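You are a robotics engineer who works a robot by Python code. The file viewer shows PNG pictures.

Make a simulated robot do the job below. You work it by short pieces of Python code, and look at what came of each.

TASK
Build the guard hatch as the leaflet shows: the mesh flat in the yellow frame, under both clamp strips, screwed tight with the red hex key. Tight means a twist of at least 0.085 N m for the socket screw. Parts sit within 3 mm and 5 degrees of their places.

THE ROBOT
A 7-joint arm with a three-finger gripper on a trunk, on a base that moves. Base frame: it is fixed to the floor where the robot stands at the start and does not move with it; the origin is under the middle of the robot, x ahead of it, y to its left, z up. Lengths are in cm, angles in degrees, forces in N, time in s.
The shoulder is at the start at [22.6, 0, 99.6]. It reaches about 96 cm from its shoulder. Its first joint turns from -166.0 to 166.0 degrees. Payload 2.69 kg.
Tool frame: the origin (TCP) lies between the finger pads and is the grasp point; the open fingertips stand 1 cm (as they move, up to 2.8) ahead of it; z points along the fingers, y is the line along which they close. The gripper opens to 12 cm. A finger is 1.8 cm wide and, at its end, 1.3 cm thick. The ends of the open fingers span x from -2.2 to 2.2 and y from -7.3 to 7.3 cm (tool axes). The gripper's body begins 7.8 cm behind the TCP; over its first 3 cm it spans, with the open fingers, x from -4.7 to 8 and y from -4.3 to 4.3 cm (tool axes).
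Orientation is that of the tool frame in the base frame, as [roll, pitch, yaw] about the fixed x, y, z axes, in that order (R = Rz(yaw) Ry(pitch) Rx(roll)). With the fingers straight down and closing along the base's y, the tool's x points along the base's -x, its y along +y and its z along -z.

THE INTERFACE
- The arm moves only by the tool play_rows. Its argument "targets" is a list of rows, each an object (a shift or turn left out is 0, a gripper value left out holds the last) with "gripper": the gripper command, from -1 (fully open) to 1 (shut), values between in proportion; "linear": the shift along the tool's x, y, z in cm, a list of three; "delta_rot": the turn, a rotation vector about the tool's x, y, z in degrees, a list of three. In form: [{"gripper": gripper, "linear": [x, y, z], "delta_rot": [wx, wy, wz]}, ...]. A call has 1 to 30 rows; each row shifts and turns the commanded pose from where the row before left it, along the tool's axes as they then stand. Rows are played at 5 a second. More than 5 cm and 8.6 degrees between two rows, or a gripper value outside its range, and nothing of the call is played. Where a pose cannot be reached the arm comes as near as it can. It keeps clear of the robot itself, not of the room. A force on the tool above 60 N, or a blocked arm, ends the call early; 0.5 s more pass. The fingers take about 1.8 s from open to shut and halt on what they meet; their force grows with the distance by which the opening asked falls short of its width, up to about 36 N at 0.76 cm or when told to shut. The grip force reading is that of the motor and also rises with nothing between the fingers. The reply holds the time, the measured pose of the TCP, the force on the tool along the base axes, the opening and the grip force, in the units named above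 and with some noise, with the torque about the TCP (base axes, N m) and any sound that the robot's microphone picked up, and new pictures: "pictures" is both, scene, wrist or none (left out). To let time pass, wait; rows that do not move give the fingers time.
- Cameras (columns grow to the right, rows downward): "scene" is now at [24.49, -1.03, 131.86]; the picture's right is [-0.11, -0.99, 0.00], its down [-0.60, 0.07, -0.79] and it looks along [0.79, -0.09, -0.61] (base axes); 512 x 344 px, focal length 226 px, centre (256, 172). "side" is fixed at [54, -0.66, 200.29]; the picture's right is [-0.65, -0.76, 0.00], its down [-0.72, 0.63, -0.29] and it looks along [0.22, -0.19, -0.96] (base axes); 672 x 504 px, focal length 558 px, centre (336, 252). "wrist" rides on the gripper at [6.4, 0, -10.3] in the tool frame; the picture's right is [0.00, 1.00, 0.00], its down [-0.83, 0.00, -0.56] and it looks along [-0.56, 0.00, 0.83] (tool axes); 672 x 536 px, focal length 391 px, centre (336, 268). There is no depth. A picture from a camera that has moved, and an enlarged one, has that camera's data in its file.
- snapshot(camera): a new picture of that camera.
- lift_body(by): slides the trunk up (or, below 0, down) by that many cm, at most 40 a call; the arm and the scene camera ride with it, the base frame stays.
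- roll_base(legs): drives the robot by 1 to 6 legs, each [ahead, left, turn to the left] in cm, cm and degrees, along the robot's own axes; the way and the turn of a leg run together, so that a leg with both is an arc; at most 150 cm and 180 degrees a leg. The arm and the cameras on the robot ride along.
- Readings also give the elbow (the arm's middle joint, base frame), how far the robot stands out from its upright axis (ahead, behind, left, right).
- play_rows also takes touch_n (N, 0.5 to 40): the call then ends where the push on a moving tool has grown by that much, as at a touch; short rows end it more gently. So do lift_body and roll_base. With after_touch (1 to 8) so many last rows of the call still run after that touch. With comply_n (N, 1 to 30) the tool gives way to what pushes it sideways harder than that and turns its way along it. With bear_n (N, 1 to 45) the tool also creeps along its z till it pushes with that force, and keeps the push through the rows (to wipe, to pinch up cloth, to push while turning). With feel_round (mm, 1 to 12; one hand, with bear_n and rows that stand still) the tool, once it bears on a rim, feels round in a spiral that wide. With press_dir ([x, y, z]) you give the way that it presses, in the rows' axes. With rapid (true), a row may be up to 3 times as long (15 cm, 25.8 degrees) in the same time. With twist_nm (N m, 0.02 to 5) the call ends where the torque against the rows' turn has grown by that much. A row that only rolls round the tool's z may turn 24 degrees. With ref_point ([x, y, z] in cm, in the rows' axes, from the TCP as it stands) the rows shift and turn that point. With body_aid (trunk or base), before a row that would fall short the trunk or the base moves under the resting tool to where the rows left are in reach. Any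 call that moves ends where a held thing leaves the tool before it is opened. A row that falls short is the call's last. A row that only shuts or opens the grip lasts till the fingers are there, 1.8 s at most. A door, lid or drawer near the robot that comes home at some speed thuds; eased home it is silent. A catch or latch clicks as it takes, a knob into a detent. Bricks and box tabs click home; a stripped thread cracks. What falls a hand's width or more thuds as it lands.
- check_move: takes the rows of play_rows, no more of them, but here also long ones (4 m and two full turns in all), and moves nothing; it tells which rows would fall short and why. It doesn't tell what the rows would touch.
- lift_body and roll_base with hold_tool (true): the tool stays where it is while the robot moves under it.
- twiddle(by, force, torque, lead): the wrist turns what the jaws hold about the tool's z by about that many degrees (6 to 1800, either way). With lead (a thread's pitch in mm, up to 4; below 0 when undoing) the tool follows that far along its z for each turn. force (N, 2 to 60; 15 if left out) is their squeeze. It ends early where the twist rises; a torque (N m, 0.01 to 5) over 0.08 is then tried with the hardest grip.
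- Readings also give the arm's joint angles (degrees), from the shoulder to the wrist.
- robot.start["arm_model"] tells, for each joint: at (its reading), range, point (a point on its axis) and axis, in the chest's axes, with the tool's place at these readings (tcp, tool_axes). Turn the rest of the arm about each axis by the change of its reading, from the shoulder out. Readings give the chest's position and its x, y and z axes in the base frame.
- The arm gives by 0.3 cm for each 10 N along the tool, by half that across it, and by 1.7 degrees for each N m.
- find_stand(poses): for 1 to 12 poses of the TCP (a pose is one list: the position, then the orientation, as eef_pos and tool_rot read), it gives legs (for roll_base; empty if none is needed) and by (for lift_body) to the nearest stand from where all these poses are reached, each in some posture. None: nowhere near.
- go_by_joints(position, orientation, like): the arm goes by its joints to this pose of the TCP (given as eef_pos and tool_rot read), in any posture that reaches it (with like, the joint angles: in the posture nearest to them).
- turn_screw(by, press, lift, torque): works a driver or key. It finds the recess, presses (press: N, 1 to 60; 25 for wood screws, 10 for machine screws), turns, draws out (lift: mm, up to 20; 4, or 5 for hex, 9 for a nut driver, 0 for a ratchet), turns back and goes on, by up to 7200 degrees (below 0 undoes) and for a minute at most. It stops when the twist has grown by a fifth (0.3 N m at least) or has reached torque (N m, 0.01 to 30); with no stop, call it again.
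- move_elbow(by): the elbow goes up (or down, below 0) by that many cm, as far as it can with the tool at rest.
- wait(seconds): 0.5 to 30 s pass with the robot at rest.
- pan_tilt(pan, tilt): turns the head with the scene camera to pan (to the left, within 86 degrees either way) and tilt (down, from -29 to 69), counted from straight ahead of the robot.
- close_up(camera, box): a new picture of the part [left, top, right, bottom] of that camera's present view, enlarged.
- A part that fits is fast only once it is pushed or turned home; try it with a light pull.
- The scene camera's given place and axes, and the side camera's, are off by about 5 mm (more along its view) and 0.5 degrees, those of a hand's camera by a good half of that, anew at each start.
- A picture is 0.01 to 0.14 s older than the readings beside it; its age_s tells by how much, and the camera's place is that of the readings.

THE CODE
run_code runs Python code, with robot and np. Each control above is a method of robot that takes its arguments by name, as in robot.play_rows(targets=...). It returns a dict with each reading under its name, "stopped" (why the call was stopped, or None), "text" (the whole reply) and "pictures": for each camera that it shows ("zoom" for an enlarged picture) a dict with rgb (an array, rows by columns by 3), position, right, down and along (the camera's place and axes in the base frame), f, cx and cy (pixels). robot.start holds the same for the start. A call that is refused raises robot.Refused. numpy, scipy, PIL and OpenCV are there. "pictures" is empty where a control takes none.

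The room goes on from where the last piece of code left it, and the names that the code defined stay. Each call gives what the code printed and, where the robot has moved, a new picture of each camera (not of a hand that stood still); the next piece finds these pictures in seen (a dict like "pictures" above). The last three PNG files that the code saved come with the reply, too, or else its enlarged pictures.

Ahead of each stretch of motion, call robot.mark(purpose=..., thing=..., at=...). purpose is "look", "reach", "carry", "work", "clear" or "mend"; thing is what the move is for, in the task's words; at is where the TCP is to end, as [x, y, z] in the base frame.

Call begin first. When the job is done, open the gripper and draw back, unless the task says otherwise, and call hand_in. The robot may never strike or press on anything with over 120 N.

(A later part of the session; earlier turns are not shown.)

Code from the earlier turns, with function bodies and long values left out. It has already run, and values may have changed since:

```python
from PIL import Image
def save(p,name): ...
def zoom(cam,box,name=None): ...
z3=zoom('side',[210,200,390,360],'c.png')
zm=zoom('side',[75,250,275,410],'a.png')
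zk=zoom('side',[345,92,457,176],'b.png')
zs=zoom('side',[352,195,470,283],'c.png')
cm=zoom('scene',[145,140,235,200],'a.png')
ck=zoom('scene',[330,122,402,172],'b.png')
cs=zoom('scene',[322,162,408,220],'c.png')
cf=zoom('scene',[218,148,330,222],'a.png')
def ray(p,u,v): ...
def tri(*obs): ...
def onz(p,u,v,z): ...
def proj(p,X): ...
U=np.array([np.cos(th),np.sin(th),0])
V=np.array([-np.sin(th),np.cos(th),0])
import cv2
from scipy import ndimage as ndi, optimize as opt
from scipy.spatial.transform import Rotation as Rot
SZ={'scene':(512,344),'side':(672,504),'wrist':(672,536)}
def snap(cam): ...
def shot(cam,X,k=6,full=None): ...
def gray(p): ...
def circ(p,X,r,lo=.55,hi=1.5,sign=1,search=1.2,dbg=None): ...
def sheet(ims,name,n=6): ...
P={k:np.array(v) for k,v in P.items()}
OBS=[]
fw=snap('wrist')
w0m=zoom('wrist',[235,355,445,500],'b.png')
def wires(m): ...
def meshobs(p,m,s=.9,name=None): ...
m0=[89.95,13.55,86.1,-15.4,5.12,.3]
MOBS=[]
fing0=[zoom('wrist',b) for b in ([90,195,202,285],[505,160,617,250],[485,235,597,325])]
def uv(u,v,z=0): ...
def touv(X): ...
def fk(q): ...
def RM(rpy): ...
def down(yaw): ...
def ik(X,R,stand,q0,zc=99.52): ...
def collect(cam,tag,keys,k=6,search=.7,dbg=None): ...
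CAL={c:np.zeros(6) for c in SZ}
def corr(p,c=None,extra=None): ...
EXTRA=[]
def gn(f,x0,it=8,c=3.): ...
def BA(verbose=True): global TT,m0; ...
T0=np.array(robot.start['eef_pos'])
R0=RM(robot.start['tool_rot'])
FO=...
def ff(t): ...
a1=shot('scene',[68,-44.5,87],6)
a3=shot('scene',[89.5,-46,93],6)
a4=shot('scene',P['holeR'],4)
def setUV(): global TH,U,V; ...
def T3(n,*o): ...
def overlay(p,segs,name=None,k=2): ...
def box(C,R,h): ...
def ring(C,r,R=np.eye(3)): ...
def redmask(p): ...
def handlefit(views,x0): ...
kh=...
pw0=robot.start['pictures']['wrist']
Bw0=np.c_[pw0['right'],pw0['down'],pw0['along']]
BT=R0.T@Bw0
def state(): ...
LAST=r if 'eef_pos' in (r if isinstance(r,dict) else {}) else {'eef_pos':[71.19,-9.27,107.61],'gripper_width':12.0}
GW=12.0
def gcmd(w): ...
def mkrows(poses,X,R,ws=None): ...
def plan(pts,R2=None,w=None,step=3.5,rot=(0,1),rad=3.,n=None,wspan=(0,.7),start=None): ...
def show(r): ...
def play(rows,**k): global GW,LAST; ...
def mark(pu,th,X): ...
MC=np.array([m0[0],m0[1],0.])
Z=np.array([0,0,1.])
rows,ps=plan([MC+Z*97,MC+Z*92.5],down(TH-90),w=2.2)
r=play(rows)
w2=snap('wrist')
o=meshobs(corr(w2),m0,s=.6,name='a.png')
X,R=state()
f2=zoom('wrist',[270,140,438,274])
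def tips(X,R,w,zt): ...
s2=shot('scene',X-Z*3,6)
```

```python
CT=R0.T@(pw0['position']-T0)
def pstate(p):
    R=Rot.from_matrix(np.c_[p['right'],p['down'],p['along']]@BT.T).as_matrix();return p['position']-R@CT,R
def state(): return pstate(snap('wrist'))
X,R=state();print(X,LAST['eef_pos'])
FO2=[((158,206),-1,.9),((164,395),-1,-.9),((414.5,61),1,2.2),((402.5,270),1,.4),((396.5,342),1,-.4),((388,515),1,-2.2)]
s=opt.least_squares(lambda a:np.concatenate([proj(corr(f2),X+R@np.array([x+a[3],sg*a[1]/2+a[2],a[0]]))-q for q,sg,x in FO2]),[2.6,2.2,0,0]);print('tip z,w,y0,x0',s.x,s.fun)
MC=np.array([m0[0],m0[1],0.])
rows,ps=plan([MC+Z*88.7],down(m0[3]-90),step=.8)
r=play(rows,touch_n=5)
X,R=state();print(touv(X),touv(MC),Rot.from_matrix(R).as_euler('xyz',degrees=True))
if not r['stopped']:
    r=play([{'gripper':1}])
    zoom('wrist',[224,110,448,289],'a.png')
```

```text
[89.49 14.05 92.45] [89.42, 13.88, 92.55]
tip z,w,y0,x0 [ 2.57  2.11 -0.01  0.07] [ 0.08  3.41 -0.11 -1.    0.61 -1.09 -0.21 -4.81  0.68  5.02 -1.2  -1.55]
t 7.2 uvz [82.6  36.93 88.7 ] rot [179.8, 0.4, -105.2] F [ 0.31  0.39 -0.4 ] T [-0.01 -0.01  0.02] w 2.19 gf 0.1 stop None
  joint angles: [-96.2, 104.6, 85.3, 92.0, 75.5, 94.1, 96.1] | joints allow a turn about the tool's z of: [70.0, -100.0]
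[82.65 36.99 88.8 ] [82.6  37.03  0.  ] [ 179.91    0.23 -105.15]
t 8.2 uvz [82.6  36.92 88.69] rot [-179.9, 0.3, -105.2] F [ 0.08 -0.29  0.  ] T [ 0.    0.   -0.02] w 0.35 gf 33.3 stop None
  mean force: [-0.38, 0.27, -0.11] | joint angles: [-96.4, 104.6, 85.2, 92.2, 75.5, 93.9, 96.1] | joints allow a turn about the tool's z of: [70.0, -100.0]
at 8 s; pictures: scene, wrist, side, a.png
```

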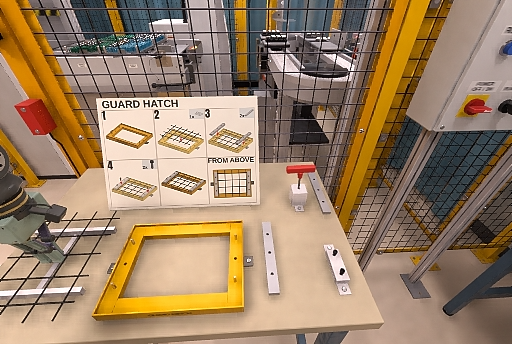

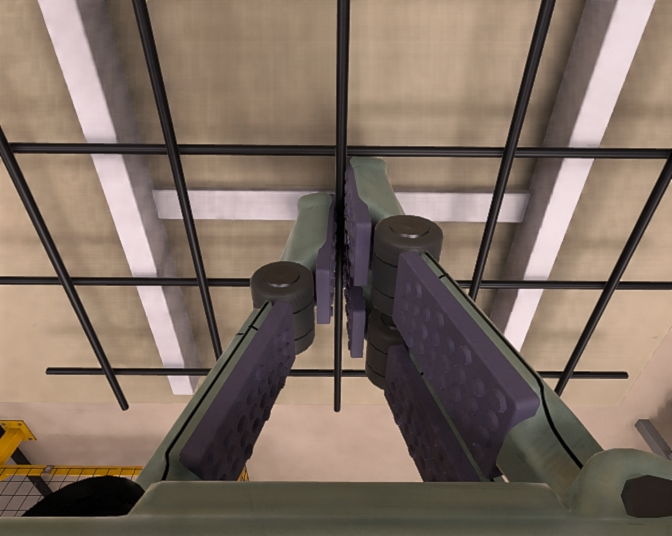

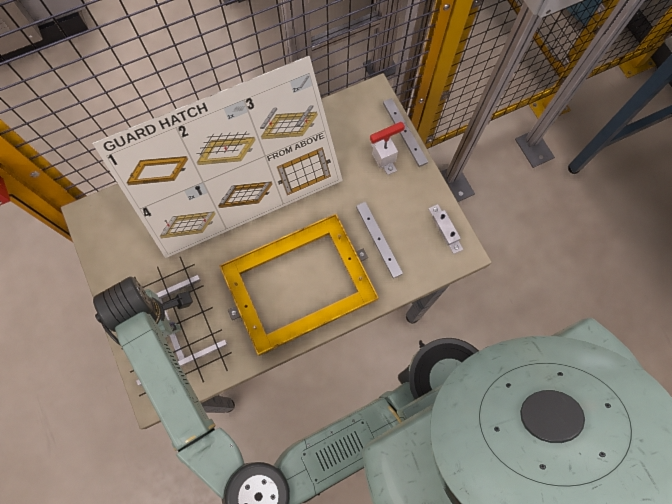

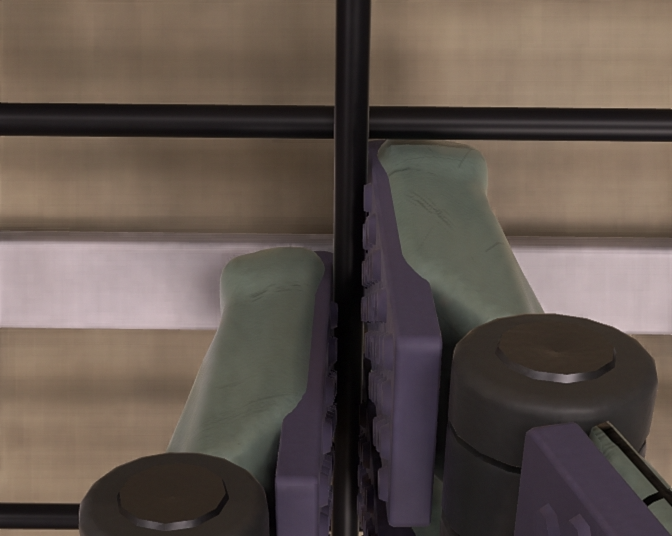

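```python
def eul(R): return Rot.from_matrix(R).as_euler('xyz',degrees=True)
for n,p in [('start',pw0),('fw',fw),('w0m',w0m),('w1',[o for o in OBS if o[0]=='wrist1'][0][2]),('w2',w2),('f2',f2),('seen',seen['wrist']),('now',snap('wrist')),('now',snap('wrist'))]:
    X,R=pstate(p);print(n,p['position'],X,eul(R),p['age_s'])
print(LAST['text'])
for t in TT: print(t,TT[t].round(3).tolist())
for p in (seen['scene'],s2,a1): print(p['position'].tolist(),p['along'].tolist())
```

```text
start [ 38.47  14.02 117.87] [ 44.94  14.03 107.59] [180.   0. 180.] 0.034
fw [ 38.47  14.02 117.87] [ 44.94  14.03 107.59] [180.   0. 180.] 0.034
w0m [ 38.47  14.02 117.87] [ 44.94  14.03 107.59] [180.   0. 180.] 0.034
w1 [ 64.9   -7.77 117.89] [ 71.23  -9.12 107.61] [179.98   0.02 167.85] 0.024
w2 [ 87.8    7.85 102.75] [89.49 14.05 92.45] [ 179.92   -0.22 -105.49] 0.027
f2 [ 87.8    7.85 102.75] [89.49 14.05 92.45] [ 179.92   -0.22 -105.49] 0.027
seen [87.69  7.45 98.87] [89.44 13.72 88.61] [-179.73    0.19 -105.22] 0.043
now [87.69  7.45 98.87] [89.44 13.72 88.61] [-179.73    0.19 -105.22] 0.043
now [87.69  7.45 98.87] [89.44 13.72 88.61] [-179.73    0.19 -105.22] 0.043
time_s: 8.2
eef_pos: [89.42, 13.79, 88.69]
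tool_rot: [-179.9, 0.3, -105.2]
ft_force: [0.0, -0.3, 0.0]
mean force: [-0.38, 0.27, -0.11]
wrist_torque: [0.0, 0.0, -0.02]
gripper_width: 0.35
gripper_force: 33.3
joint angles: [-96.4, 104.6, 85.2, 92.2, 75.5, 93.9, 96.1]
elbow: [53.59, 16.0, 109.03]
joints allow a turn about the tool's z of: [70.0, -100.0]
trunk travel left (down, up): [-57.3, 4.1]
robot x, y, heading: [24.33, -13.6, -12.2]
stands out: [62.2, 30.6, 45.1, 30.6]
chest position: [36.57, -16.12, 99.53]
chest axes: [[0.9775, -0.2112, 0.0], [0.2112, 0.9775, 0.0], [0.0, 0.0, 1.0]]
head pan, tilt: [-6.6, 37.4]
scene0 [0.024, -0.002, -0.002, -0.003, 0.006, 0.003]
scene1 [-0.026, 0.002, 0.002, 0.003, -0.006, -0.004]
side0 [-0.0, -0.0, 0.0, -0.0, 0.0, -0.0]
wrist0 [0.03, 0.016, -0.008, -0.01, 0.012, -0.017]
wrist1 [-0.061, -0.019, 0.011, 0.013, -0.031, 0.002]
wrist2 [0.0, 0.007, 0.0, -0.002, 0.014, 0.013]
[48.01, -19.67, 131.82] [0.7522, -0.2553, -0.6075]
[48.01, -19.67, 131.82] [0.7522, -0.2553, -0.6074]
[47.99, -19.66, 131.85] [0.7521, -0.2551, -0.6076]
at 8 s; pictures: none, as the robot has not moved
```

```python
def meshres(q,o,W):
    c=np.array([a[1] for a in o]);d=q['along']+np.outer((c[:,0]-q['cx'])/q['f'],q['right'])+np.outer((c[:,1]-q['cy'])/q['f'],q['down'])
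    n=np.cross(d,[W[a[0]][1] for a in o]);n/=np.linalg.norm(n,axis=1)[:,None];return ((np.array([W[a[0]][0] for a in o])-q['position'])*n).sum(1)
w3=snap('wrist');o3=meshobs(corr(w3),m0,s=.6);print(len(o3))
for p,o,e in ((w2,MOBS[-1][2],[89.42,13.88,92.55]),(w3,o3,LAST['eef_pos'])):
    s=gn(lambda a:meshres(corr(p,None,a),o,wires(m0))/.005,np.zeros(6));X,R=pstate(corr(p,s.x));print('pnp',X,eul(R),'cam',pstate(p)[0],'eef',e,np.std(s.fun)*.005)
sm=zoom('side',[75,250,275,410]);sm['cam']='side';o=meshobs(corr(sm),m0,s=.6)
s=gn(lambda a:meshres(corr(sm),o,wires([a[0],a[1],m0[2],a[2],m0[4],m0[5]]))/.005,[m0[0],m0[1],m0[3]]);print(s.x,np.round(m0,2),len(o))
```

```text
41
pnp [89.5  14.06 92.45] [ 179.83   -0.2  -105.47] cam [89.49 14.05 92.45] eef [89.42, 13.88, 92.55] 0.002437720098667751
pnp [89.41 13.88 88.7 ] [-179.82    0.32 -105.31] cam [89.44 13.72 88.61] eef [89.42, 13.79, 88.69] 0.005092635786862956
[ 89.51  13.88 -15.2 ] [ 89.45  13.9   86.53 -15.31   5.09   0.3 ] 36
at 8 s; pictures: 103_zoom.png
```

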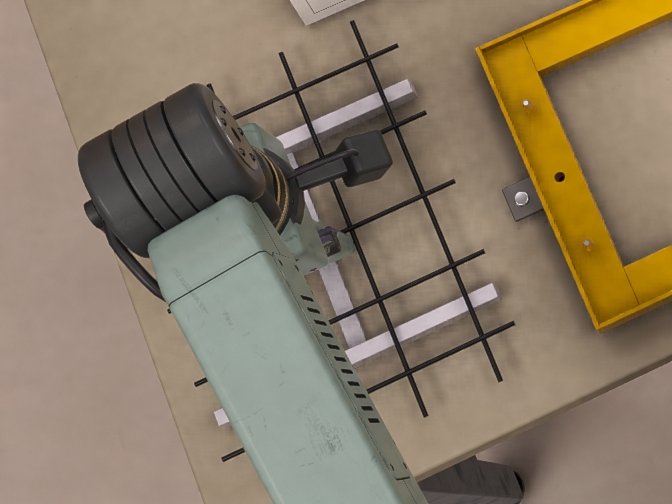

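```python
STA=[(pw0,robot.start['eef_pos'],robot.start['tool_rot']),([o for o in OBS if o[0]=='wrist1'][0][2],[71.19,-9.27,107.61],[-180,0,167.9]),(w2,[89.42,13.88,92.55],[179.7,-.3,-105.5]),(w3,LAST['eef_pos'],LAST['tool_rot'])]
print([RM(r_).T@(p['position']-e) for p,e,r_ in STA])
CT=np.array([6.41,.01,-10.28]);BT=Rot.from_matrix([RM(r_).T@np.c_[p['right'],p['down'],p['along']] for p,e,r_ in STA]).mean().as_matrix();print(BT.round(4).tolist())
def setpose(p,X,R):
    q=dict(p);q['position']=X+R@CT;q['right'],q['down'],q['along']=(R@BT).T;q['cam']='wrist';return q
def avgpose(p,e=None,r_=None):
    X,R=pstate(p);e=LAST['eef_pos'] if e is None else e;r_=LAST['tool_rot'] if r_ is None else r_
    return (X+np.array(e))/2,Rot.from_matrix([R,RM(r_)]).mean().as_matrix()
def state(): return avgpose(snap('wrist'))
SP={'wrist%d'%i:avgpose(*STA[i]) for i in range(3)}
OBS=[(t,n,setpose(p,*SP[t]) if t in SP else p,c) for t,n,p,c in OBS];MOBS=[(t,setpose(p,*SP[t]) if t in SP else p,o) for t,p,o in MOBS]
FT=[setpose(p,np.zeros(3),np.eye(3)) for p in fing0]
EXTRA[:]=[lambda C,m,Q:np.concatenate([proj(corr(FT[i],C['wrist']),np.array(X))-q for i,q,X in FO])/8.]
def BA(verbose=True):
    global m0,TT
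    names=sorted({o[1] for o in OBS});tags=sorted({o[0] for o in OBS}|{o[0] for o in MOBS});cams=list(SZ)
    x0=np.r_[np.concatenate([CAL[c] for c in cams]),m0,np.concatenate([P[n] for n in names]),np.zeros(6*len(tags))]
    def un(x):
        return {c:x[6*i:6*i+6] for i,c in enumerate(cams)},x[18:24],{n:x[24+3*i:27+3*i] for i,n in enumerate(names)},{t:x[24+3*len(names)+6*i:30+3*len(names)+6*i] for i,t in enumerate(tags)}
    def f(x,rep=False):
        C,m,Q,T=un(x);res=[];R={}
        for t,n,p,c in OBS:
            q=corr(p,C[p['cam']],T[t]);e=(proj(q,Q[n])-c)*((Q[n]-q['position'])@q['along'])/p['f'];res.append(e/.004);R.setdefault(t,[]).extend(e)
        W=wires(m)
        for t,p,o in MOBS:
            e=meshres(corr(p,C[p['cam']],T[t]),o,W);res.append(e/.012);R.setdefault(t+'m',[]).extend(e)
        for c in cams: res.append(C[c]/(np.array([.5,.5,.8,.5,.5,.5])*(.55 if c=='wrist' else 1)))
        for t in tags: res.append(T[t]/(np.array([.05,.05,.05,.1,.1,.1]) if t[0]=='w' else .025))
        zs_=np.array([Q[n][2] for n in names if n[0]=='s' and n[2]=='h']);res.append((zs_-zs_.mean())/.01);res.append([(Q['holeL'][2]-Q['holeR'][2])/.01,(m[4]-5.08)/.003])
        for g in EXTRA: res.append(g(C,m,Q))
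        if rep: return {k:round(float(np.sqrt(np.mean(np.square(v)))),4) for k,v in R.items()}
        return np.concatenate(res)
    s=gn(f,x0,6);C,m,Q,T=un(s.x);sd_=un(np.sqrt(np.diag(np.linalg.inv(s.jac.T@s.jac))))
    CAL.update(C);m0=list(m);P.update(Q);TT=T;setUV()
    if verbose:
        print(f(s.x,True))
        for c in cams: print(c,C[c],'+-',sd_[0][c])
        print('mesh',np.round(m,3).tolist(),'TH',TH)
        for n in names: print(n,Q[n],touv(Q[n]),sd_[2][n])
        print({t:float(np.abs(T[t]).max().round(3)) for t in tags})
BA()
FC=(P['holeL']+P['holeR'])/2;ZL=FC[2];FC[2]=0
X,R=state();X0=X*[1,1,0]
rows,ps=plan([X0+Z*94.5,FC+Z*94.5,FC+Z*91.0],down(TH),step=2.5,rot=(.14,.88),rad=2.5)
print(len(rows),robot.check_move(targets=rows)['text'])
mark('carry','mesh',FC+Z*88.7)
r=play(rows)
```

```text
[array([  6.47,  -0.01, -10.28]), array([  6.46,   0.15, -10.28]), array([  6.3 ,   0.  , -10.17]), array([  6.52,  -0.01, -10.21])]
[[0.0041, -0.8305, -0.5569], [1.0, 0.0038, 0.0016], [0.0008, -0.5569, 0.8306]]
{'side0': 0.0013, 'scene0': 0.0017, 'wrist0': 0.0013, 'scene1': 0.0017, 'wrist1': 0.0011, 'side0m': 0.0016, 'scene0m': 0.0113, 'wrist0m': 0.0063, 'scene1m': 0.004, 'wrist1m': 0.0045, 'wrist2m': 0.0024}
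scene [-0.44 -0.3   0.09 -0.09 -0.1  -0.18] +- [0.05 0.05 0.05 0.02 0.04 0.04]
side [-0.07 -0.1   0.11 -0.17  0.1  -0.11] +- [0.09 0.1  0.07 0.05 0.05 0.05]
wrist [-0.19 -0.09  0.37  0.01  0.09 -0.1 ] +- [0.02 0.02 0.04 0.06 0.06 0.06]
mesh [89.363, 13.798, 86.577, -15.401, 5.082, 0.301] TH -15.403096096855009
holeL [82.68 -1.07 86.38] [79.99 20.93 86.38] [0.04 0.04 0.05]
holeR [ 76.36 -24.02  86.39] [79.99 -2.87 86.39] [0.04 0.04 0.05]
s1h0 [ 80.59 -33.22  85.8 ] [ 86.52 -10.62  85.8 ] [0.05 0.04 0.05]
s1h1 [ 75.7  -31.88  85.79] [ 81.44 -10.63  85.79] [0.05 0.04 0.05]
s1h2 [ 70.8  -30.53  85.8 ] [ 76.36 -10.63  85.8 ] [0.05 0.04 0.05]
s2h0 [ 95.89 -55.07  85.79] [107.07 -27.63  85.79] [0.07 0.06 0.05]
s2h1 [ 90.99 -53.73  85.79] [101.99 -27.64  85.79] [0.07 0.06 0.05]
s2h2 [ 86.09 -52.39  85.79] [ 96.91 -27.64  85.79] [0.06 0.05 0.05]
{'scene0': 0.014, 'scene1': 0.013, 'side0': 0.0, 'wrist0': 0.043, 'wrist1': 0.06, 'wrist2': 0.053}
18 every row is in reach
t 12.2 uvz [79.97  8.99 91.02] rot [-180.0, -0.1, -15.3] F [-0.38  0.62 -1.  ] T [0.   0.02 0.  ] w 0.35 gf 32.8 stop None
  joint angles: [-91.8, 106.9, 70.7, 130.0, 64.8, 93.0, -38.7] | joints allow a turn about the tool's z of: [220.0, -30.0]
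at 12 s; pictures: scene, wrist, side
```

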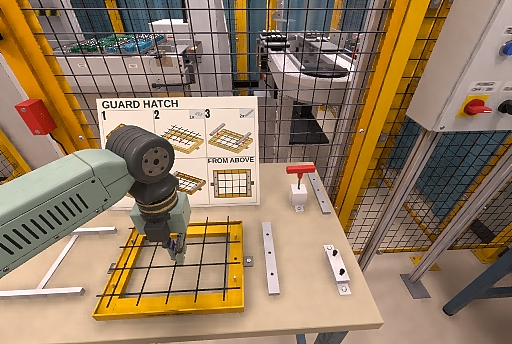

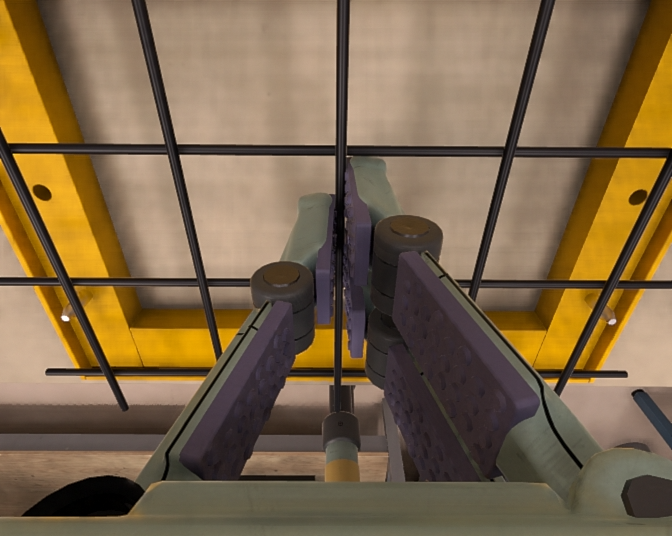

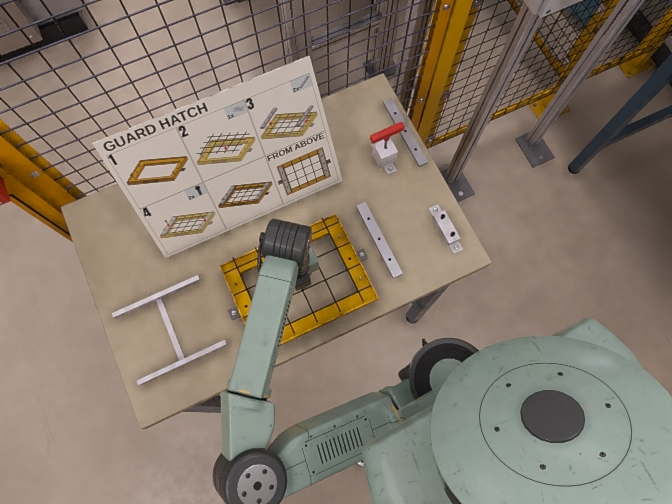

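```python
def wshot(Xp,k=4,pose=None):
    pose=pose or state();fu=corr(setpose(snap('wrist'),*pose));return setpose(shot('wrist',Xp,k,fu),*pose)
def wcollect(tag,keys,k=4,dbg=None):
    pose=state()
    for n in keys:
        p=wshot(P[n],k,pose);c,r,e=circ(corr(p),P[n],.34,dbg=dbg,search=.4);print(tag,n,round(r,3),round(e,3),touv(onz(corr(p),*c,P[n][2]))-touv(P[n]))
        if e<.012 and .3<r<.37: OBS.append((tag,n,p,c))
SC1=[o for o in OBS if o[0]=='scene1'][0][2]
def fixscene(p):
    q=dict(p);q['cam']='scene';q['position']=SC1['position']+np.c_[SC1['right'],SC1['down'],SC1['along']]@TT['scene1'][:3]
    if np.linalg.norm(p['position']-SC1['position'])>.15: print('scene camera moved',p['position']-SC1['position']);q['position']=p['position']
    for k in ('right','down','along'): q[k]=SC1[k]
    return q
dbg=[];wcollect('wrist3',['holeL','holeR'],dbg=dbg);BA()
FC=(P['holeL']+P['holeR'])/2;ZL=FC[2];FC[2]=0
def wires6(a):
    C=uv(*a[:3]);Rm=Rot.from_rotvec(np.radians(U*a[3]+V*a[4])).as_matrix()
    return [(C+Rm@(c-C),Rm@e,t) for c,e,t in wires([C[0],C[1],C[2],TH+90+a[5],5.08,.3])]
def meshfit(z):
    ps=fixscene(zoom('scene',[85,210,255,324]));pd=zoom('side',[205,205,395,360]);pd['cam']='side';mm=[FC[0],FC[1],z,TH+90,5.08,.3]
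    ob=[(corr(p),meshobs(corr(p),mm,s=.7,name=n)) for p,n in((ps,'a.png'),(pd,'b.png'))]
    s=gn(lambda a:np.concatenate([meshres(q,o,wires6(a)) for q,o in ob])/.005,list(touv(FC+Z*z))+[0,0,0]);print('mesh',s.x,'frame',touv(FC+Z*ZL),np.median(np.abs(s.fun))*.005);return s.x
a=meshfit(88.85)
```

```text
wrist3 holeL 0.351 0.002 [-0.1   0.03  0.  ]
wrist3 holeR 0.346 0.003 [-0.08 -0.05  0.  ]
{'side0': 0.0013, 'scene0': 0.0017, 'wrist0': 0.0014, 'scene1': 0.0017, 'wrist1': 0.0011, 'wrist3': 0.0001, 'side0m': 0.0016, 'scene0m': 0.0113, 'wrist0m': 0.0063, 'scene1m': 0.004, 'wrist1m': 0.0046, 'wrist2m': 0.0024}
scene [-0.44 -0.3   0.07 -0.09 -0.09 -0.18] +- [0.04 0.05 0.05 0.02 0.04 0.03]
side [-0.05 -0.1   0.1  -0.18  0.1  -0.1 ] +- [0.09 0.1  0.07 0.05 0.05 0.05]
wrist [-0.19 -0.09  0.36  0.02  0.08 -0.09] +- [0.02 0.02 0.03 0.06 0.06 0.06]
mesh [89.345, 13.791, 86.597, -15.41, 5.081, 0.301] TH -15.411809157543715
holeL [82.66 -1.07 86.4 ] [79.97 20.94 86.4 ] [0.03 0.03 0.04]
holeR [ 76.34 -24.02  86.41] [79.97 -2.87 86.41] [0.03 0.03 0.04]
s1h0 [ 80.57 -33.22  85.82] [ 86.5  -10.62  85.82] [0.04 0.04 0.04]
s1h1 [ 75.67 -31.88  85.81] [ 81.42 -10.62  85.81] [0.04 0.04 0.04]
s1h2 [ 70.77 -30.53  85.82] [ 76.34 -10.62  85.82] [0.04 0.04 0.04]
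s2h0 [ 95.86 -55.07  85.81] [107.05 -27.62  85.81] [0.06 0.05 0.05]
s2h1 [ 90.96 -53.73  85.81] [101.97 -27.63  85.81] [0.06 0.05 0.05]
s2h2 [ 86.06 -52.39  85.81] [ 96.89 -27.63  85.81] [0.05 0.05 0.05]
{'scene0': 0.016, 'scene1': 0.015, 'side0': 0.0, 'wrist0': 0.045, 'wrist1': 0.064, 'wrist2': 0.057, 'wrist3': 0.042}
mesh [80.    9.14 88.81  0.41 -0.49  0.13] frame [79.97  9.04 86.41] 0.010664491426025657
at 12 s; pictures: a.png, b.png
```

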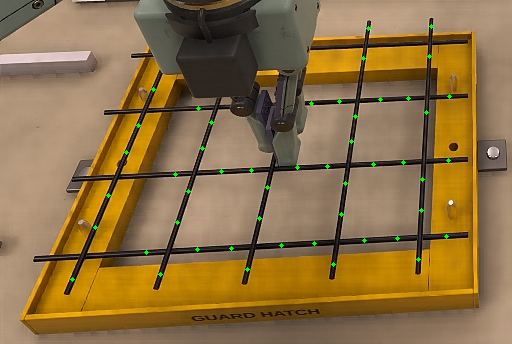

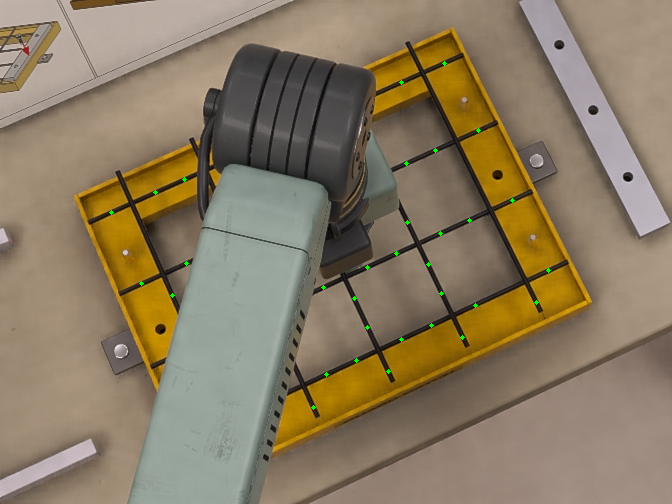

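```python
def relmove(C,dC,rv,fr,zf=None,w=None):
    """move the point C (rides with tool) by dC, turning by rv (deg, base axes); fr: fractions of side shift/turn, zf: of height"""
    X,R=state();zf=fr if zf is None else zf;poses=[];dC=np.array(dC,float)
    for f_,g_ in zip(fr,zf):
        Rm=Rot.from_rotvec(np.radians(rv)*f_).as_matrix();poses.append((C+dC*[f_,f_,g_]+Rm@(X-C),Rm@R))
    return mkrows(poses,X,R,None if w is None else [w]*len(poses))
C=uv(*a[:3]);rows=relmove(C,FC+Z*(ZL+.15)-C,-(U*a[3]+V*a[4]+Z*a[5])*.8,[.6,1,1,1,1,1],[.18,.4,.62,.8,.92,1])
r=play(rows,touch_n=4)
a=meshfit(86.6)
```

```text
t 13.8 uvz [79.91  9.08 88.88] rot [179.5, 0.4, -15.4] F [-0.45  0.5  -2.  ] T [0.01 0.   0.01] w 0.35 gf 32.7 stop None
  joint angles: [-91.6, 105.5, 73.9, 131.3, 67.2, 91.4, -39.1] | joints allow a turn about the tool's z of: [210.0, -40.0]
mesh [79.92  9.04 86.53 -0.17 -0.    0.16] frame [79.97  9.04 86.41] 0.0126568733864878
at 14 s; pictures: scene, wrist, side, a.png, b.png
```

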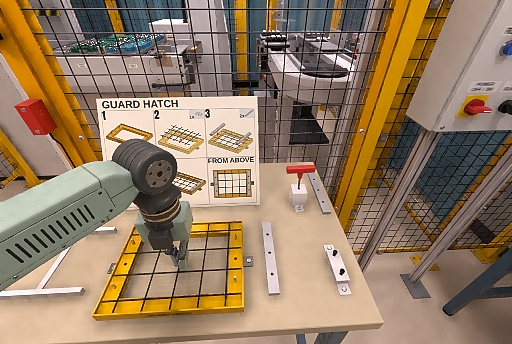

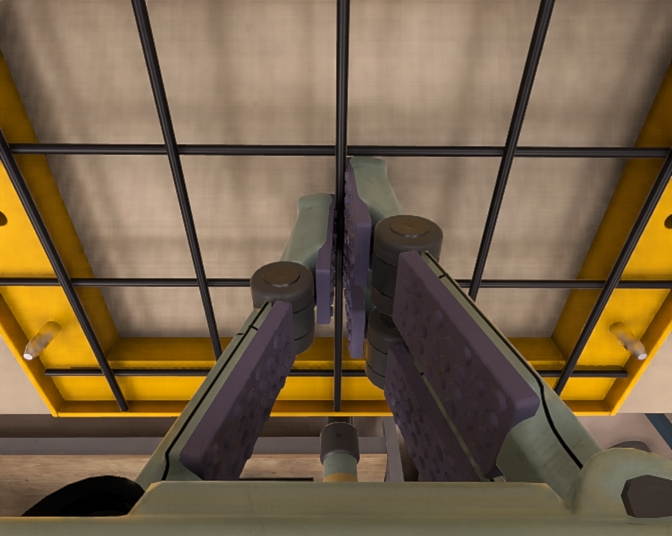

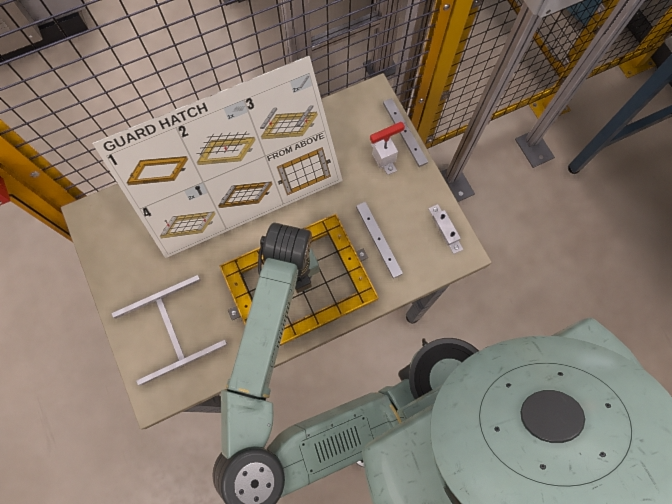

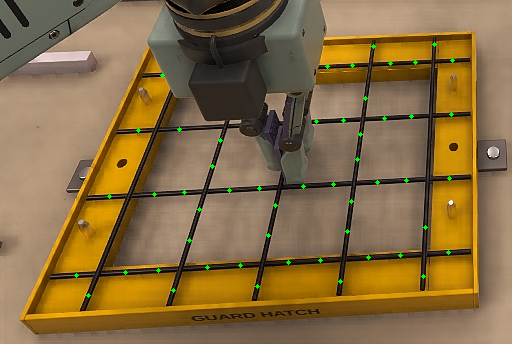

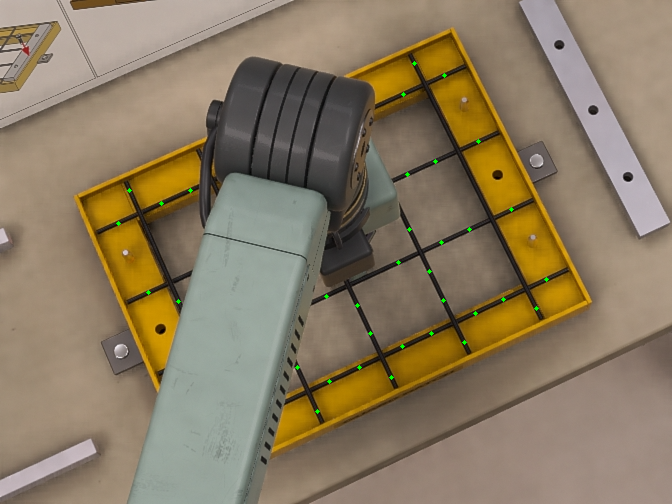

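```python
X,R=state();mark('clear','mesh',X+Z*4)
r=play([{'gripper':gcmd(1.8)}])
X,R=state();S1=P['s1h1']*[1,1,0]
rows,ps=plan([X*[1,1,0]+Z*94.5,S1+Z*94.5,S1+Z*90.3],down(TH),w=3.8,step=3,rad=2.5,wspan=(.25,.7))
mark('reach','clamp strip',S1+Z*87.9)
r=play(rows)
dbg=[];wcollect('wrist4',['s1h0','s1h1','s1h2','holeR'],dbg=dbg);sheet(dbg,'a.png',4);BA()
```

```text
t 14.8 uvz [79.91  9.07 88.93] rot [179.5, 0.4, -15.4] F [-0.92 -0.05 -0.2 ] T [-0.01  0.02  0.01] w 1.83 gf 0.0 stop None
  mean force: [-0.34, 0.06, -0.18] | joint angles: [-91.6, 105.6, 73.8, 131.3, 67.1, 91.4, -39.1] | joints allow a turn about the tool's z of: [210.0, -40.0]
t 17.7 uvz [ 81.23 -10.7   90.24] rot [-179.9, 0.2, -15.7] F [0.1  0.03 0.2 ] T [ 0.   -0.01  0.  ] w 3.8 gf 0.1 stop None
  joint angles: [-59.3, 109.8, 71.9, 132.8, 63.1, 89.2, -73.1] | joints allow a turn about the tool's z of: [250.0, -100.0]
wrist4 s1h0 0.324 0.032 [-0.38 -0.22  0.  ]
wrist4 s1h1 0.314 0.032 [-0.29 -0.26  0.  ]
wrist4 s1h2 0.319 0.039 [ 0.33 -0.03  0.  ]
wrist4 holeR 0.348 0.002 [0.03 0.03 0.  ]
{'side0': 0.0013, 'scene0': 0.0017, 'wrist0': 0.0014, 'scene1': 0.0017, 'wrist1': 0.0011, 'wrist3': 0.0001, 'wrist4': 0.0001, 'side0m': 0.0016, 'scene0m': 0.0113, 'wrist0m': 0.0063, 'scene1m': 0.004, 'wrist1m': 0.0045, 'wrist2m': 0.0024}
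scene [-0.45 -0.3   0.08 -0.09 -0.1  -0.19] +- [0.04 0.05 0.04 0.02 0.04 0.03]
side [-0.06 -0.09  0.1  -0.17  0.1  -0.11] +- [0.09 0.1  0.07 0.05 0.05 0.05]
wrist [-0.19 -0.09  0.36  0.02  0.08 -0.1 ] +- [0.02 0.02 0.03 0.06 0.06 0.06]
mesh [89.349, 13.801, 86.594, -15.4, 5.081, 0.301] TH -15.401828784667742
holeL [82.67 -1.06 86.4 ] [79.98 20.93 86.4 ] [0.03 0.03 0.04]
holeR [ 76.35 -24.01  86.4 ] [79.98 -2.87 86.4 ] [0.03 0.03 0.04]
s1h0 [ 80.58 -33.21  85.81] [ 86.51 -10.62  85.81] [0.03 0.03 0.04]
s1h1 [ 75.68 -31.87  85.81] [ 81.43 -10.62  85.81] [0.03 0.03 0.04]
s1h2 [ 70.78 -30.52  85.81] [ 76.35 -10.62  85.81] [0.03 0.03 0.04]
s2h0 [ 95.87 -55.06  85.81] [107.05 -27.62  85.81] [0.05 0.05 0.04]
s2h1 [ 90.97 -53.72  85.81] [101.97 -27.63  85.81] [0.05 0.04 0.04]
s2h2 [ 86.08 -52.38  85.81] [ 96.9  -27.63  85.81] [0.05 0.04 0.04]
{'scene0': 0.015, 'scene1': 0.014, 'side0': 0.0, 'wrist0': 0.045, 'wrist1': 0.059, 'wrist2': 0.059, 'wrist3': 0.049, 'wrist4': 0.021}
at 18 s; pictures: scene, wrist, side, a.png
```

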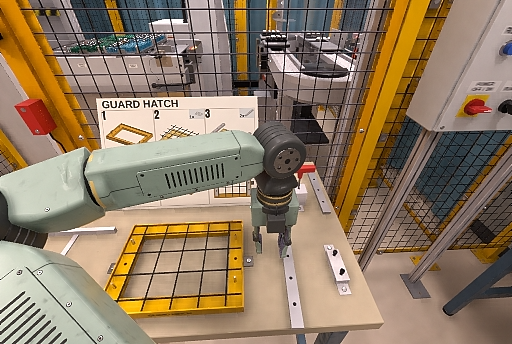

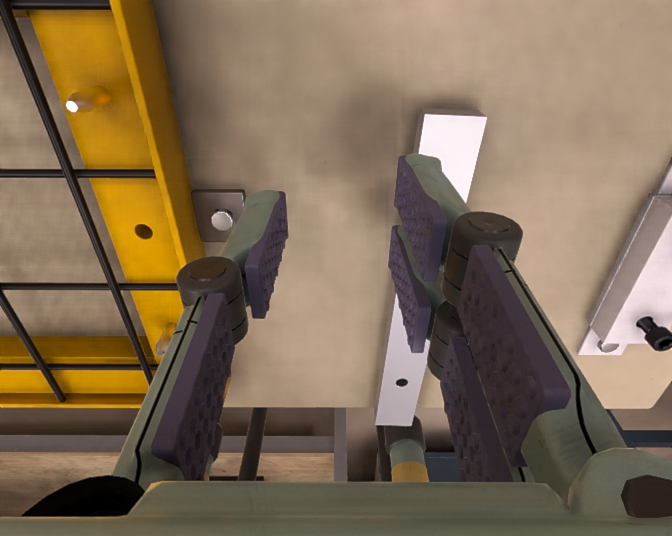

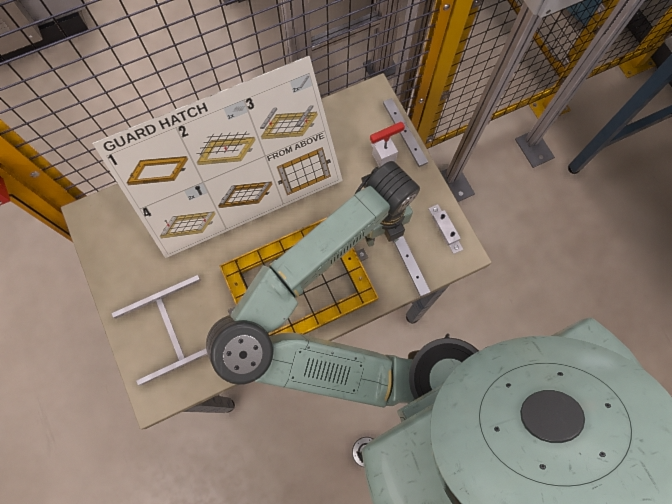

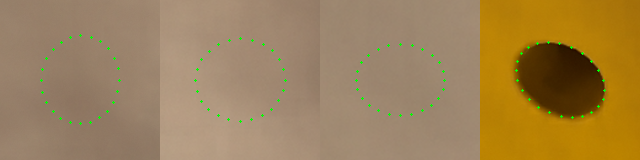

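```python
zz=zoom('side',[345,160,505,305],'a.png');zz['cam']='side'
cc=fixscene(zoom('scene',[205,175,375,340],'b.png'))
fu=snap('side');dbg=[]
for n in ('s2h0','s2h1','s2h2'):
    p=corr(shot('side',P[n],6,fu));c,r_,e=circ(p,P[n],.34,dbg=dbg,search=.4);print(n,touv(onz(p,*c,P[n][2])),r_,e)
for u,v in ((403,251),(411,266),(419,280)): print(touv(onz(corr(fu),u,v,85.81)))
zoom('side',[345,92,457,176],'c.png')
```

```text
s2h0 [107.06 -27.62  85.81] 0.34129830358850566 0.0023898375940957783
s2h1 [101.98 -27.63  85.81] 0.3404371490141029 0.0023702550935155997
s2h2 [ 96.9  -27.64  85.81] 0.3413131226139459 0.0026095878168689857
[ 76.8  -14.02  85.81]
[ 73.12 -14.03  85.81]
[ 69.69 -14.14  85.81]
at 18 s; pictures: a.png, b.png, c.png
```

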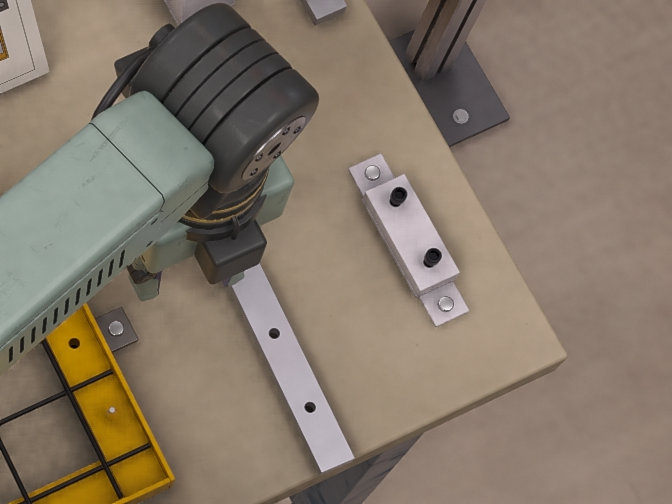

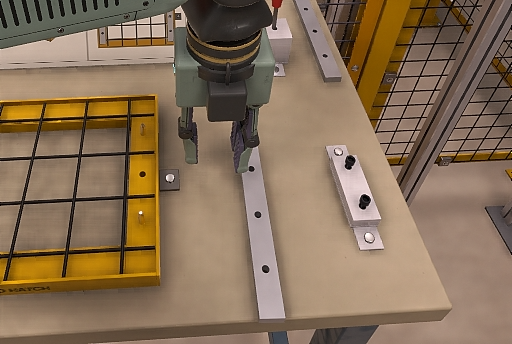

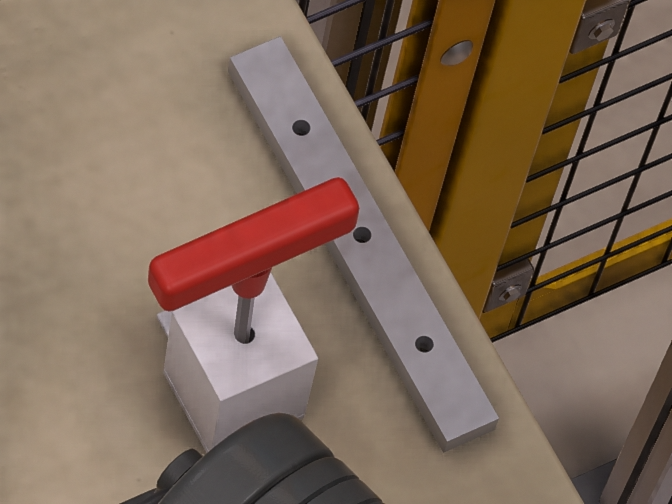

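```python
X,R=state()
for o in (((cc,208,120),(zz,215,285)),((cc,246,120),(zz,262,262)),((cc,268,104),(zz,289,208))):
    x=T3('box',*o);print('  tool',R.T@(x-X))
def holes(guess,cams=('side','scene'),dbg=None,search=.6):
    out=[]
    for G in guess:
        ob=[]
        for cam in cams:
            p=wshot(G) if cam=='wrist' else shot(cam,G,6)
            p=corr(fixscene(p) if cam=='scene' else p);c,r_,e=circ(p,G,.34,dbg=dbg,search=search)
            ok=e<.008 and .31<r_<.37;print('  ',cam,touv(onz(p,*c,G[2])),round(r_,3),round(e,3),ok)
            if ok: ob.append((p,*c))
        out.append(ob)
    return out
g=[onz(corr(cc),u,v,85.81) for u,v in((251,169),(258,215),(266,269))];dbg=[]
H=holes(g,dbg=dbg);sheet(dbg,'a.png')
hp=[np.mean([onz(*o,85.81) for o in ob],0) for ob in H if ob];print([touv(h) for h in hp])
d=hp[0]-hp[-1];yaw1=np.degrees(np.arctan2(d[1],d[0]));S1=hp[-2]*[1,1,0];print(yaw1,touv(S1))
```

```text
box [76.39 -9.21 99.68] [0.09 0.09]
  tool [-4.9  -1.47 -9.41]
box [ 76.65 -12.4   99.06] [0.02 0.02]
  tool [-4.63  1.71 -8.79]
box [ 78.99 -15.13  98.23] [0.27 0.27]
  tool [-2.27  4.44 -7.98]
   side [ 79.81 -14.66  85.81] 0.338 0.037 False
   scene [ 80.3  -14.62  85.81] 0.343 0.003 True
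   side [ 75.44 -14.34  85.81] 0.342 0.002 True
   scene [ 75.23 -14.42  85.81] 0.348 0.002 True
   side [ 70.36 -14.15  85.81] 0.342 0.002 True
   scene [ 70.15 -14.23  85.81] 0.347 0.002 True
[array([ 80.3 , -14.62,  85.81]), array([ 75.33, -14.38,  85.81]), array([ 70.26, -14.19,  85.81])]
-17.87094740686122 [ 75.33 -14.38   0.  ]
at 18 s; pictures: a.png
```

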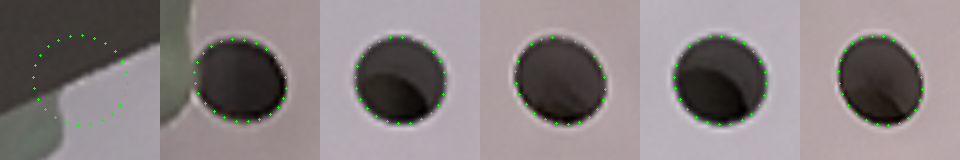

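```python
p=snap('scene');print(p['position'],p['along'].tolist(),SC1['position'],SC1['along'].tolist(),LAST['robot x, y, heading'],LAST['chest position'],LAST['chest axes'],p['age_s'],snap('side')['age_s'],snap('wrist')['age_s'])
for n in ('holeL','holeR','s2h2'):
    print(n,touv(P[n]));holes([P[n]],search=.4)
holes([hp[-1]],cams=('side','scene','wrist'))
```

```text
[ 48.01 -19.67 131.85] [0.7522, -0.2553, -0.6074] [ 47.99 -19.66 131.85] [0.7521, -0.2551, -0.6076] [24.33, -13.6, -12.2] [36.57, -16.12, 99.56] [[0.9775, -0.2112, 0.0], [0.2112, 0.9775, 0.0], [0.0, 0.0, 1.0]] 0.034 0.06 0.051
holeL [79.98 20.93 86.4 ]
   side [80.37 20.88 86.4 ] 0.277 0.041 False
   scene [79.93 20.95 86.4 ] 0.346 0.003 True
holeR [79.98 -2.87 86.4 ]
   side [79.98 -2.86 86.4 ] 0.344 0.003 True
   scene [79.93 -2.86 86.4 ] 0.346 0.003 True
s2h2 [ 96.9  -27.63  85.81]
   side [ 96.9  -27.64  85.81] 0.341 0.003 True
   scene [ 96.84 -27.62  85.81] 0.341 0.003 True
   side [ 70.36 -14.15  85.81] 0.342 0.002 True
   scene [ 70.15 -14.23  85.81] 0.348 0.002 True
   wrist [ 70.27 -14.19  85.81] 0.346 0.002 True
at 18 s; pictures: 172_zoom.png, 174_zoom.png, 177_zoom.png
```

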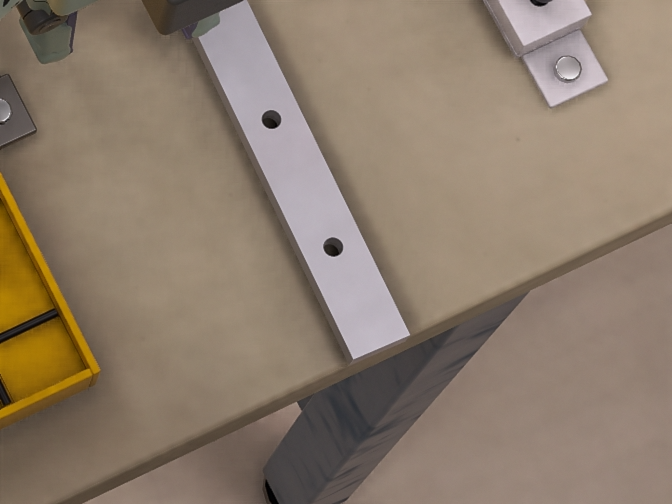

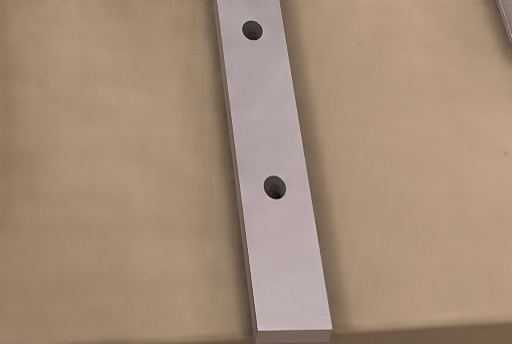

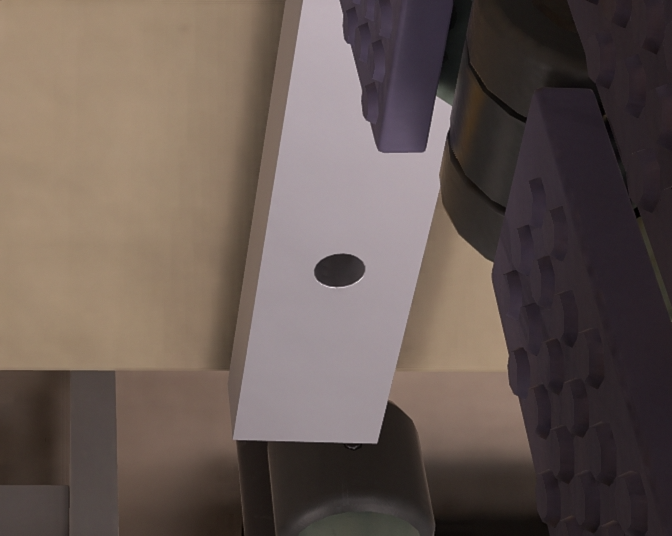

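```python
LAST=robot.wait(seconds=0.7);show(LAST)
zz=zoom('side',[345,180,505,325],'a.png');zz['cam']='side'
```

```text
t 18.4 uvz [ 81.24 -10.72  90.23] rot [-180.0, 0.2, -15.7] F [ 0.5  -0.69  0.  ] T [0.   0.03 0.03] w 3.8 gf 0.0 stop None
  mean force: [0.21, -0.21, -0.01] | joint angles: [-59.3, 109.8, 71.9, 132.8, 63.2, 89.2, -73.1]
at 18 s; pictures: scene, wrist, side, a.png
```

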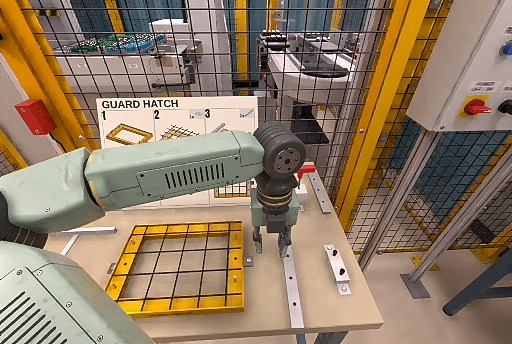

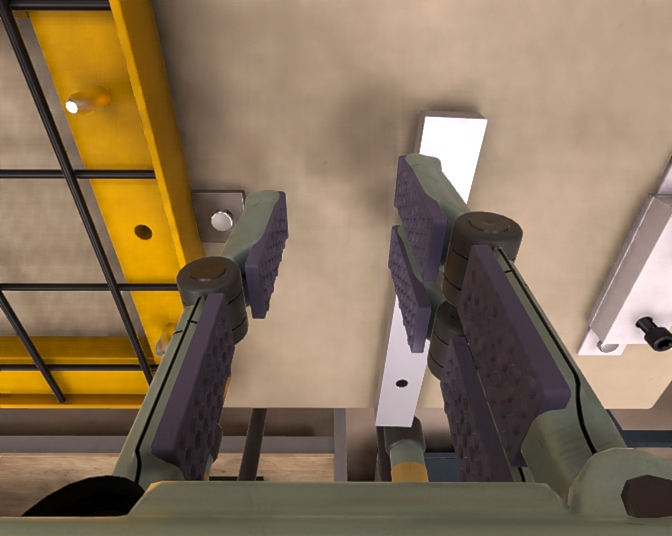

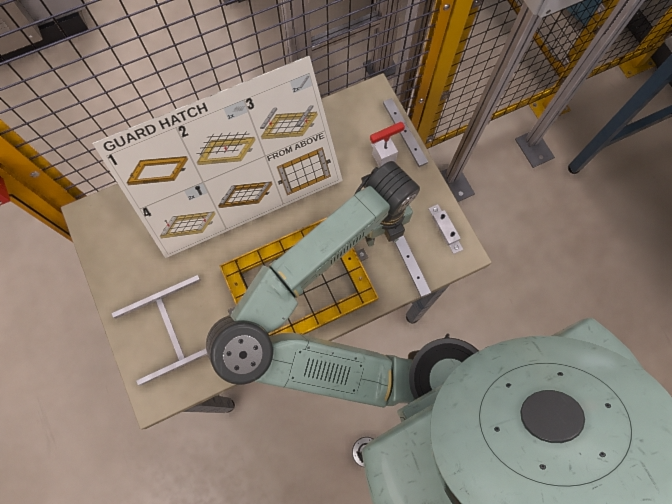

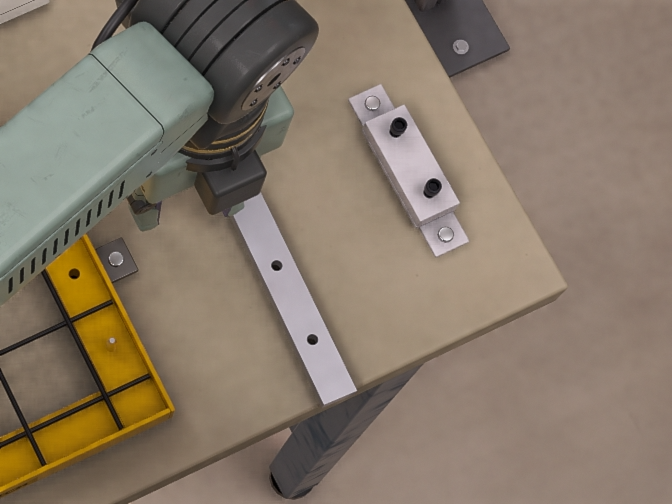

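```python
SCD=np.zeros(3)
_fs=fixscene
def fixscene(p):
    q=dict(p);q['cam']='scene';q['position']=SC1['position']+np.c_[SC1['right'],SC1['down'],SC1['along']]@TT['scene1'][:3]+SCD
    if np.linalg.norm(p['position']-SC1['position'])>.15: print('scene camera moved',p['position']-SC1['position']);q['position']=q['position']+p['position']-SC1['position']
    for k in ('right','down','along'): q[k]=SC1[k]
    return q
def regscene(keys):
    global SCD
    d=[]
    for n in keys:
        p=corr(fixscene(shot('scene',P[n],6)));c,r_,e=circ(p,P[n],.34,search=.3)
        if e<.008 and .31<r_<.37: d.append(P[n]-onz(p,*c,P[n][2]))
    SCD=SCD+np.mean(d,0);print('scene shift',SCD,len(d))
regscene(['holeL','holeR','s2h2'])
H=holes(hp,search=.4);hp=[np.mean([onz(*o,85.81) for o in ob],0) for ob in H if ob];print([touv(h) for h in hp])
d=hp[0]-hp[-1];yaw1=np.degrees(np.arctan2(d[1],d[0]));S1=hp[-2]*[1,1,0];print(yaw1,touv(S1))
assert np.linalg.norm(onz(*H[-1][0],85.81)-onz(*H[-1][1],85.81))<.05
mark('reach','clamp strip',S1+Z*87.88)
rows,ps=plan([S1+Z*90.2,S1+Z*87.88],down(yaw1),step=1.5,rad=.8)
r=play(rows)
X,R=state();print(touv(X),eul(R))
s2=fixscene(shot('scene',X-Z*2,6));overlay(s2,tips(X,R,3.75,2.72),'a.png')
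```

```text
scene shift [ 0.05 -0.03  0.  ] 3
   side [ 80.65 -14.38  85.81] 0.358 0.041 False
   scene [ 80.36 -14.64  85.81] 0.343 0.003 True
   side [ 75.28 -14.43  85.81] 0.342 0.002 True
   scene [ 75.28 -14.43  85.81] 0.348 0.002 True
   side [ 70.2  -14.23  85.81] 0.342 0.002 True
   scene [ 70.21 -14.23  85.81] 0.348 0.001 True
[array([ 80.36, -14.64,  85.81]), array([ 75.28, -14.43,  85.81]), array([ 70.2 , -14.23,  85.81])]
-17.694020870905693 [ 75.28 -14.43   0.  ]
t 20.5 uvz [ 75.19 -14.47  87.89] rot [-179.8, -0.1, -17.8] F [-0.35 -0.61 -0.1 ] T [-0.02 -0.01 -0.01] w 3.8 gf 0.0 stop None
  joint angles: [-54.0, 108.2, 70.5, 142.6, 63.9, 87.0, -85.4] | joints allow a turn about the tool's z of: [260.0, -90.0]
[ 75.28 -14.38  87.89] [-179.82   -0.19  -17.79]
at 20 s; pictures: scene, wrist, side, a.png
```

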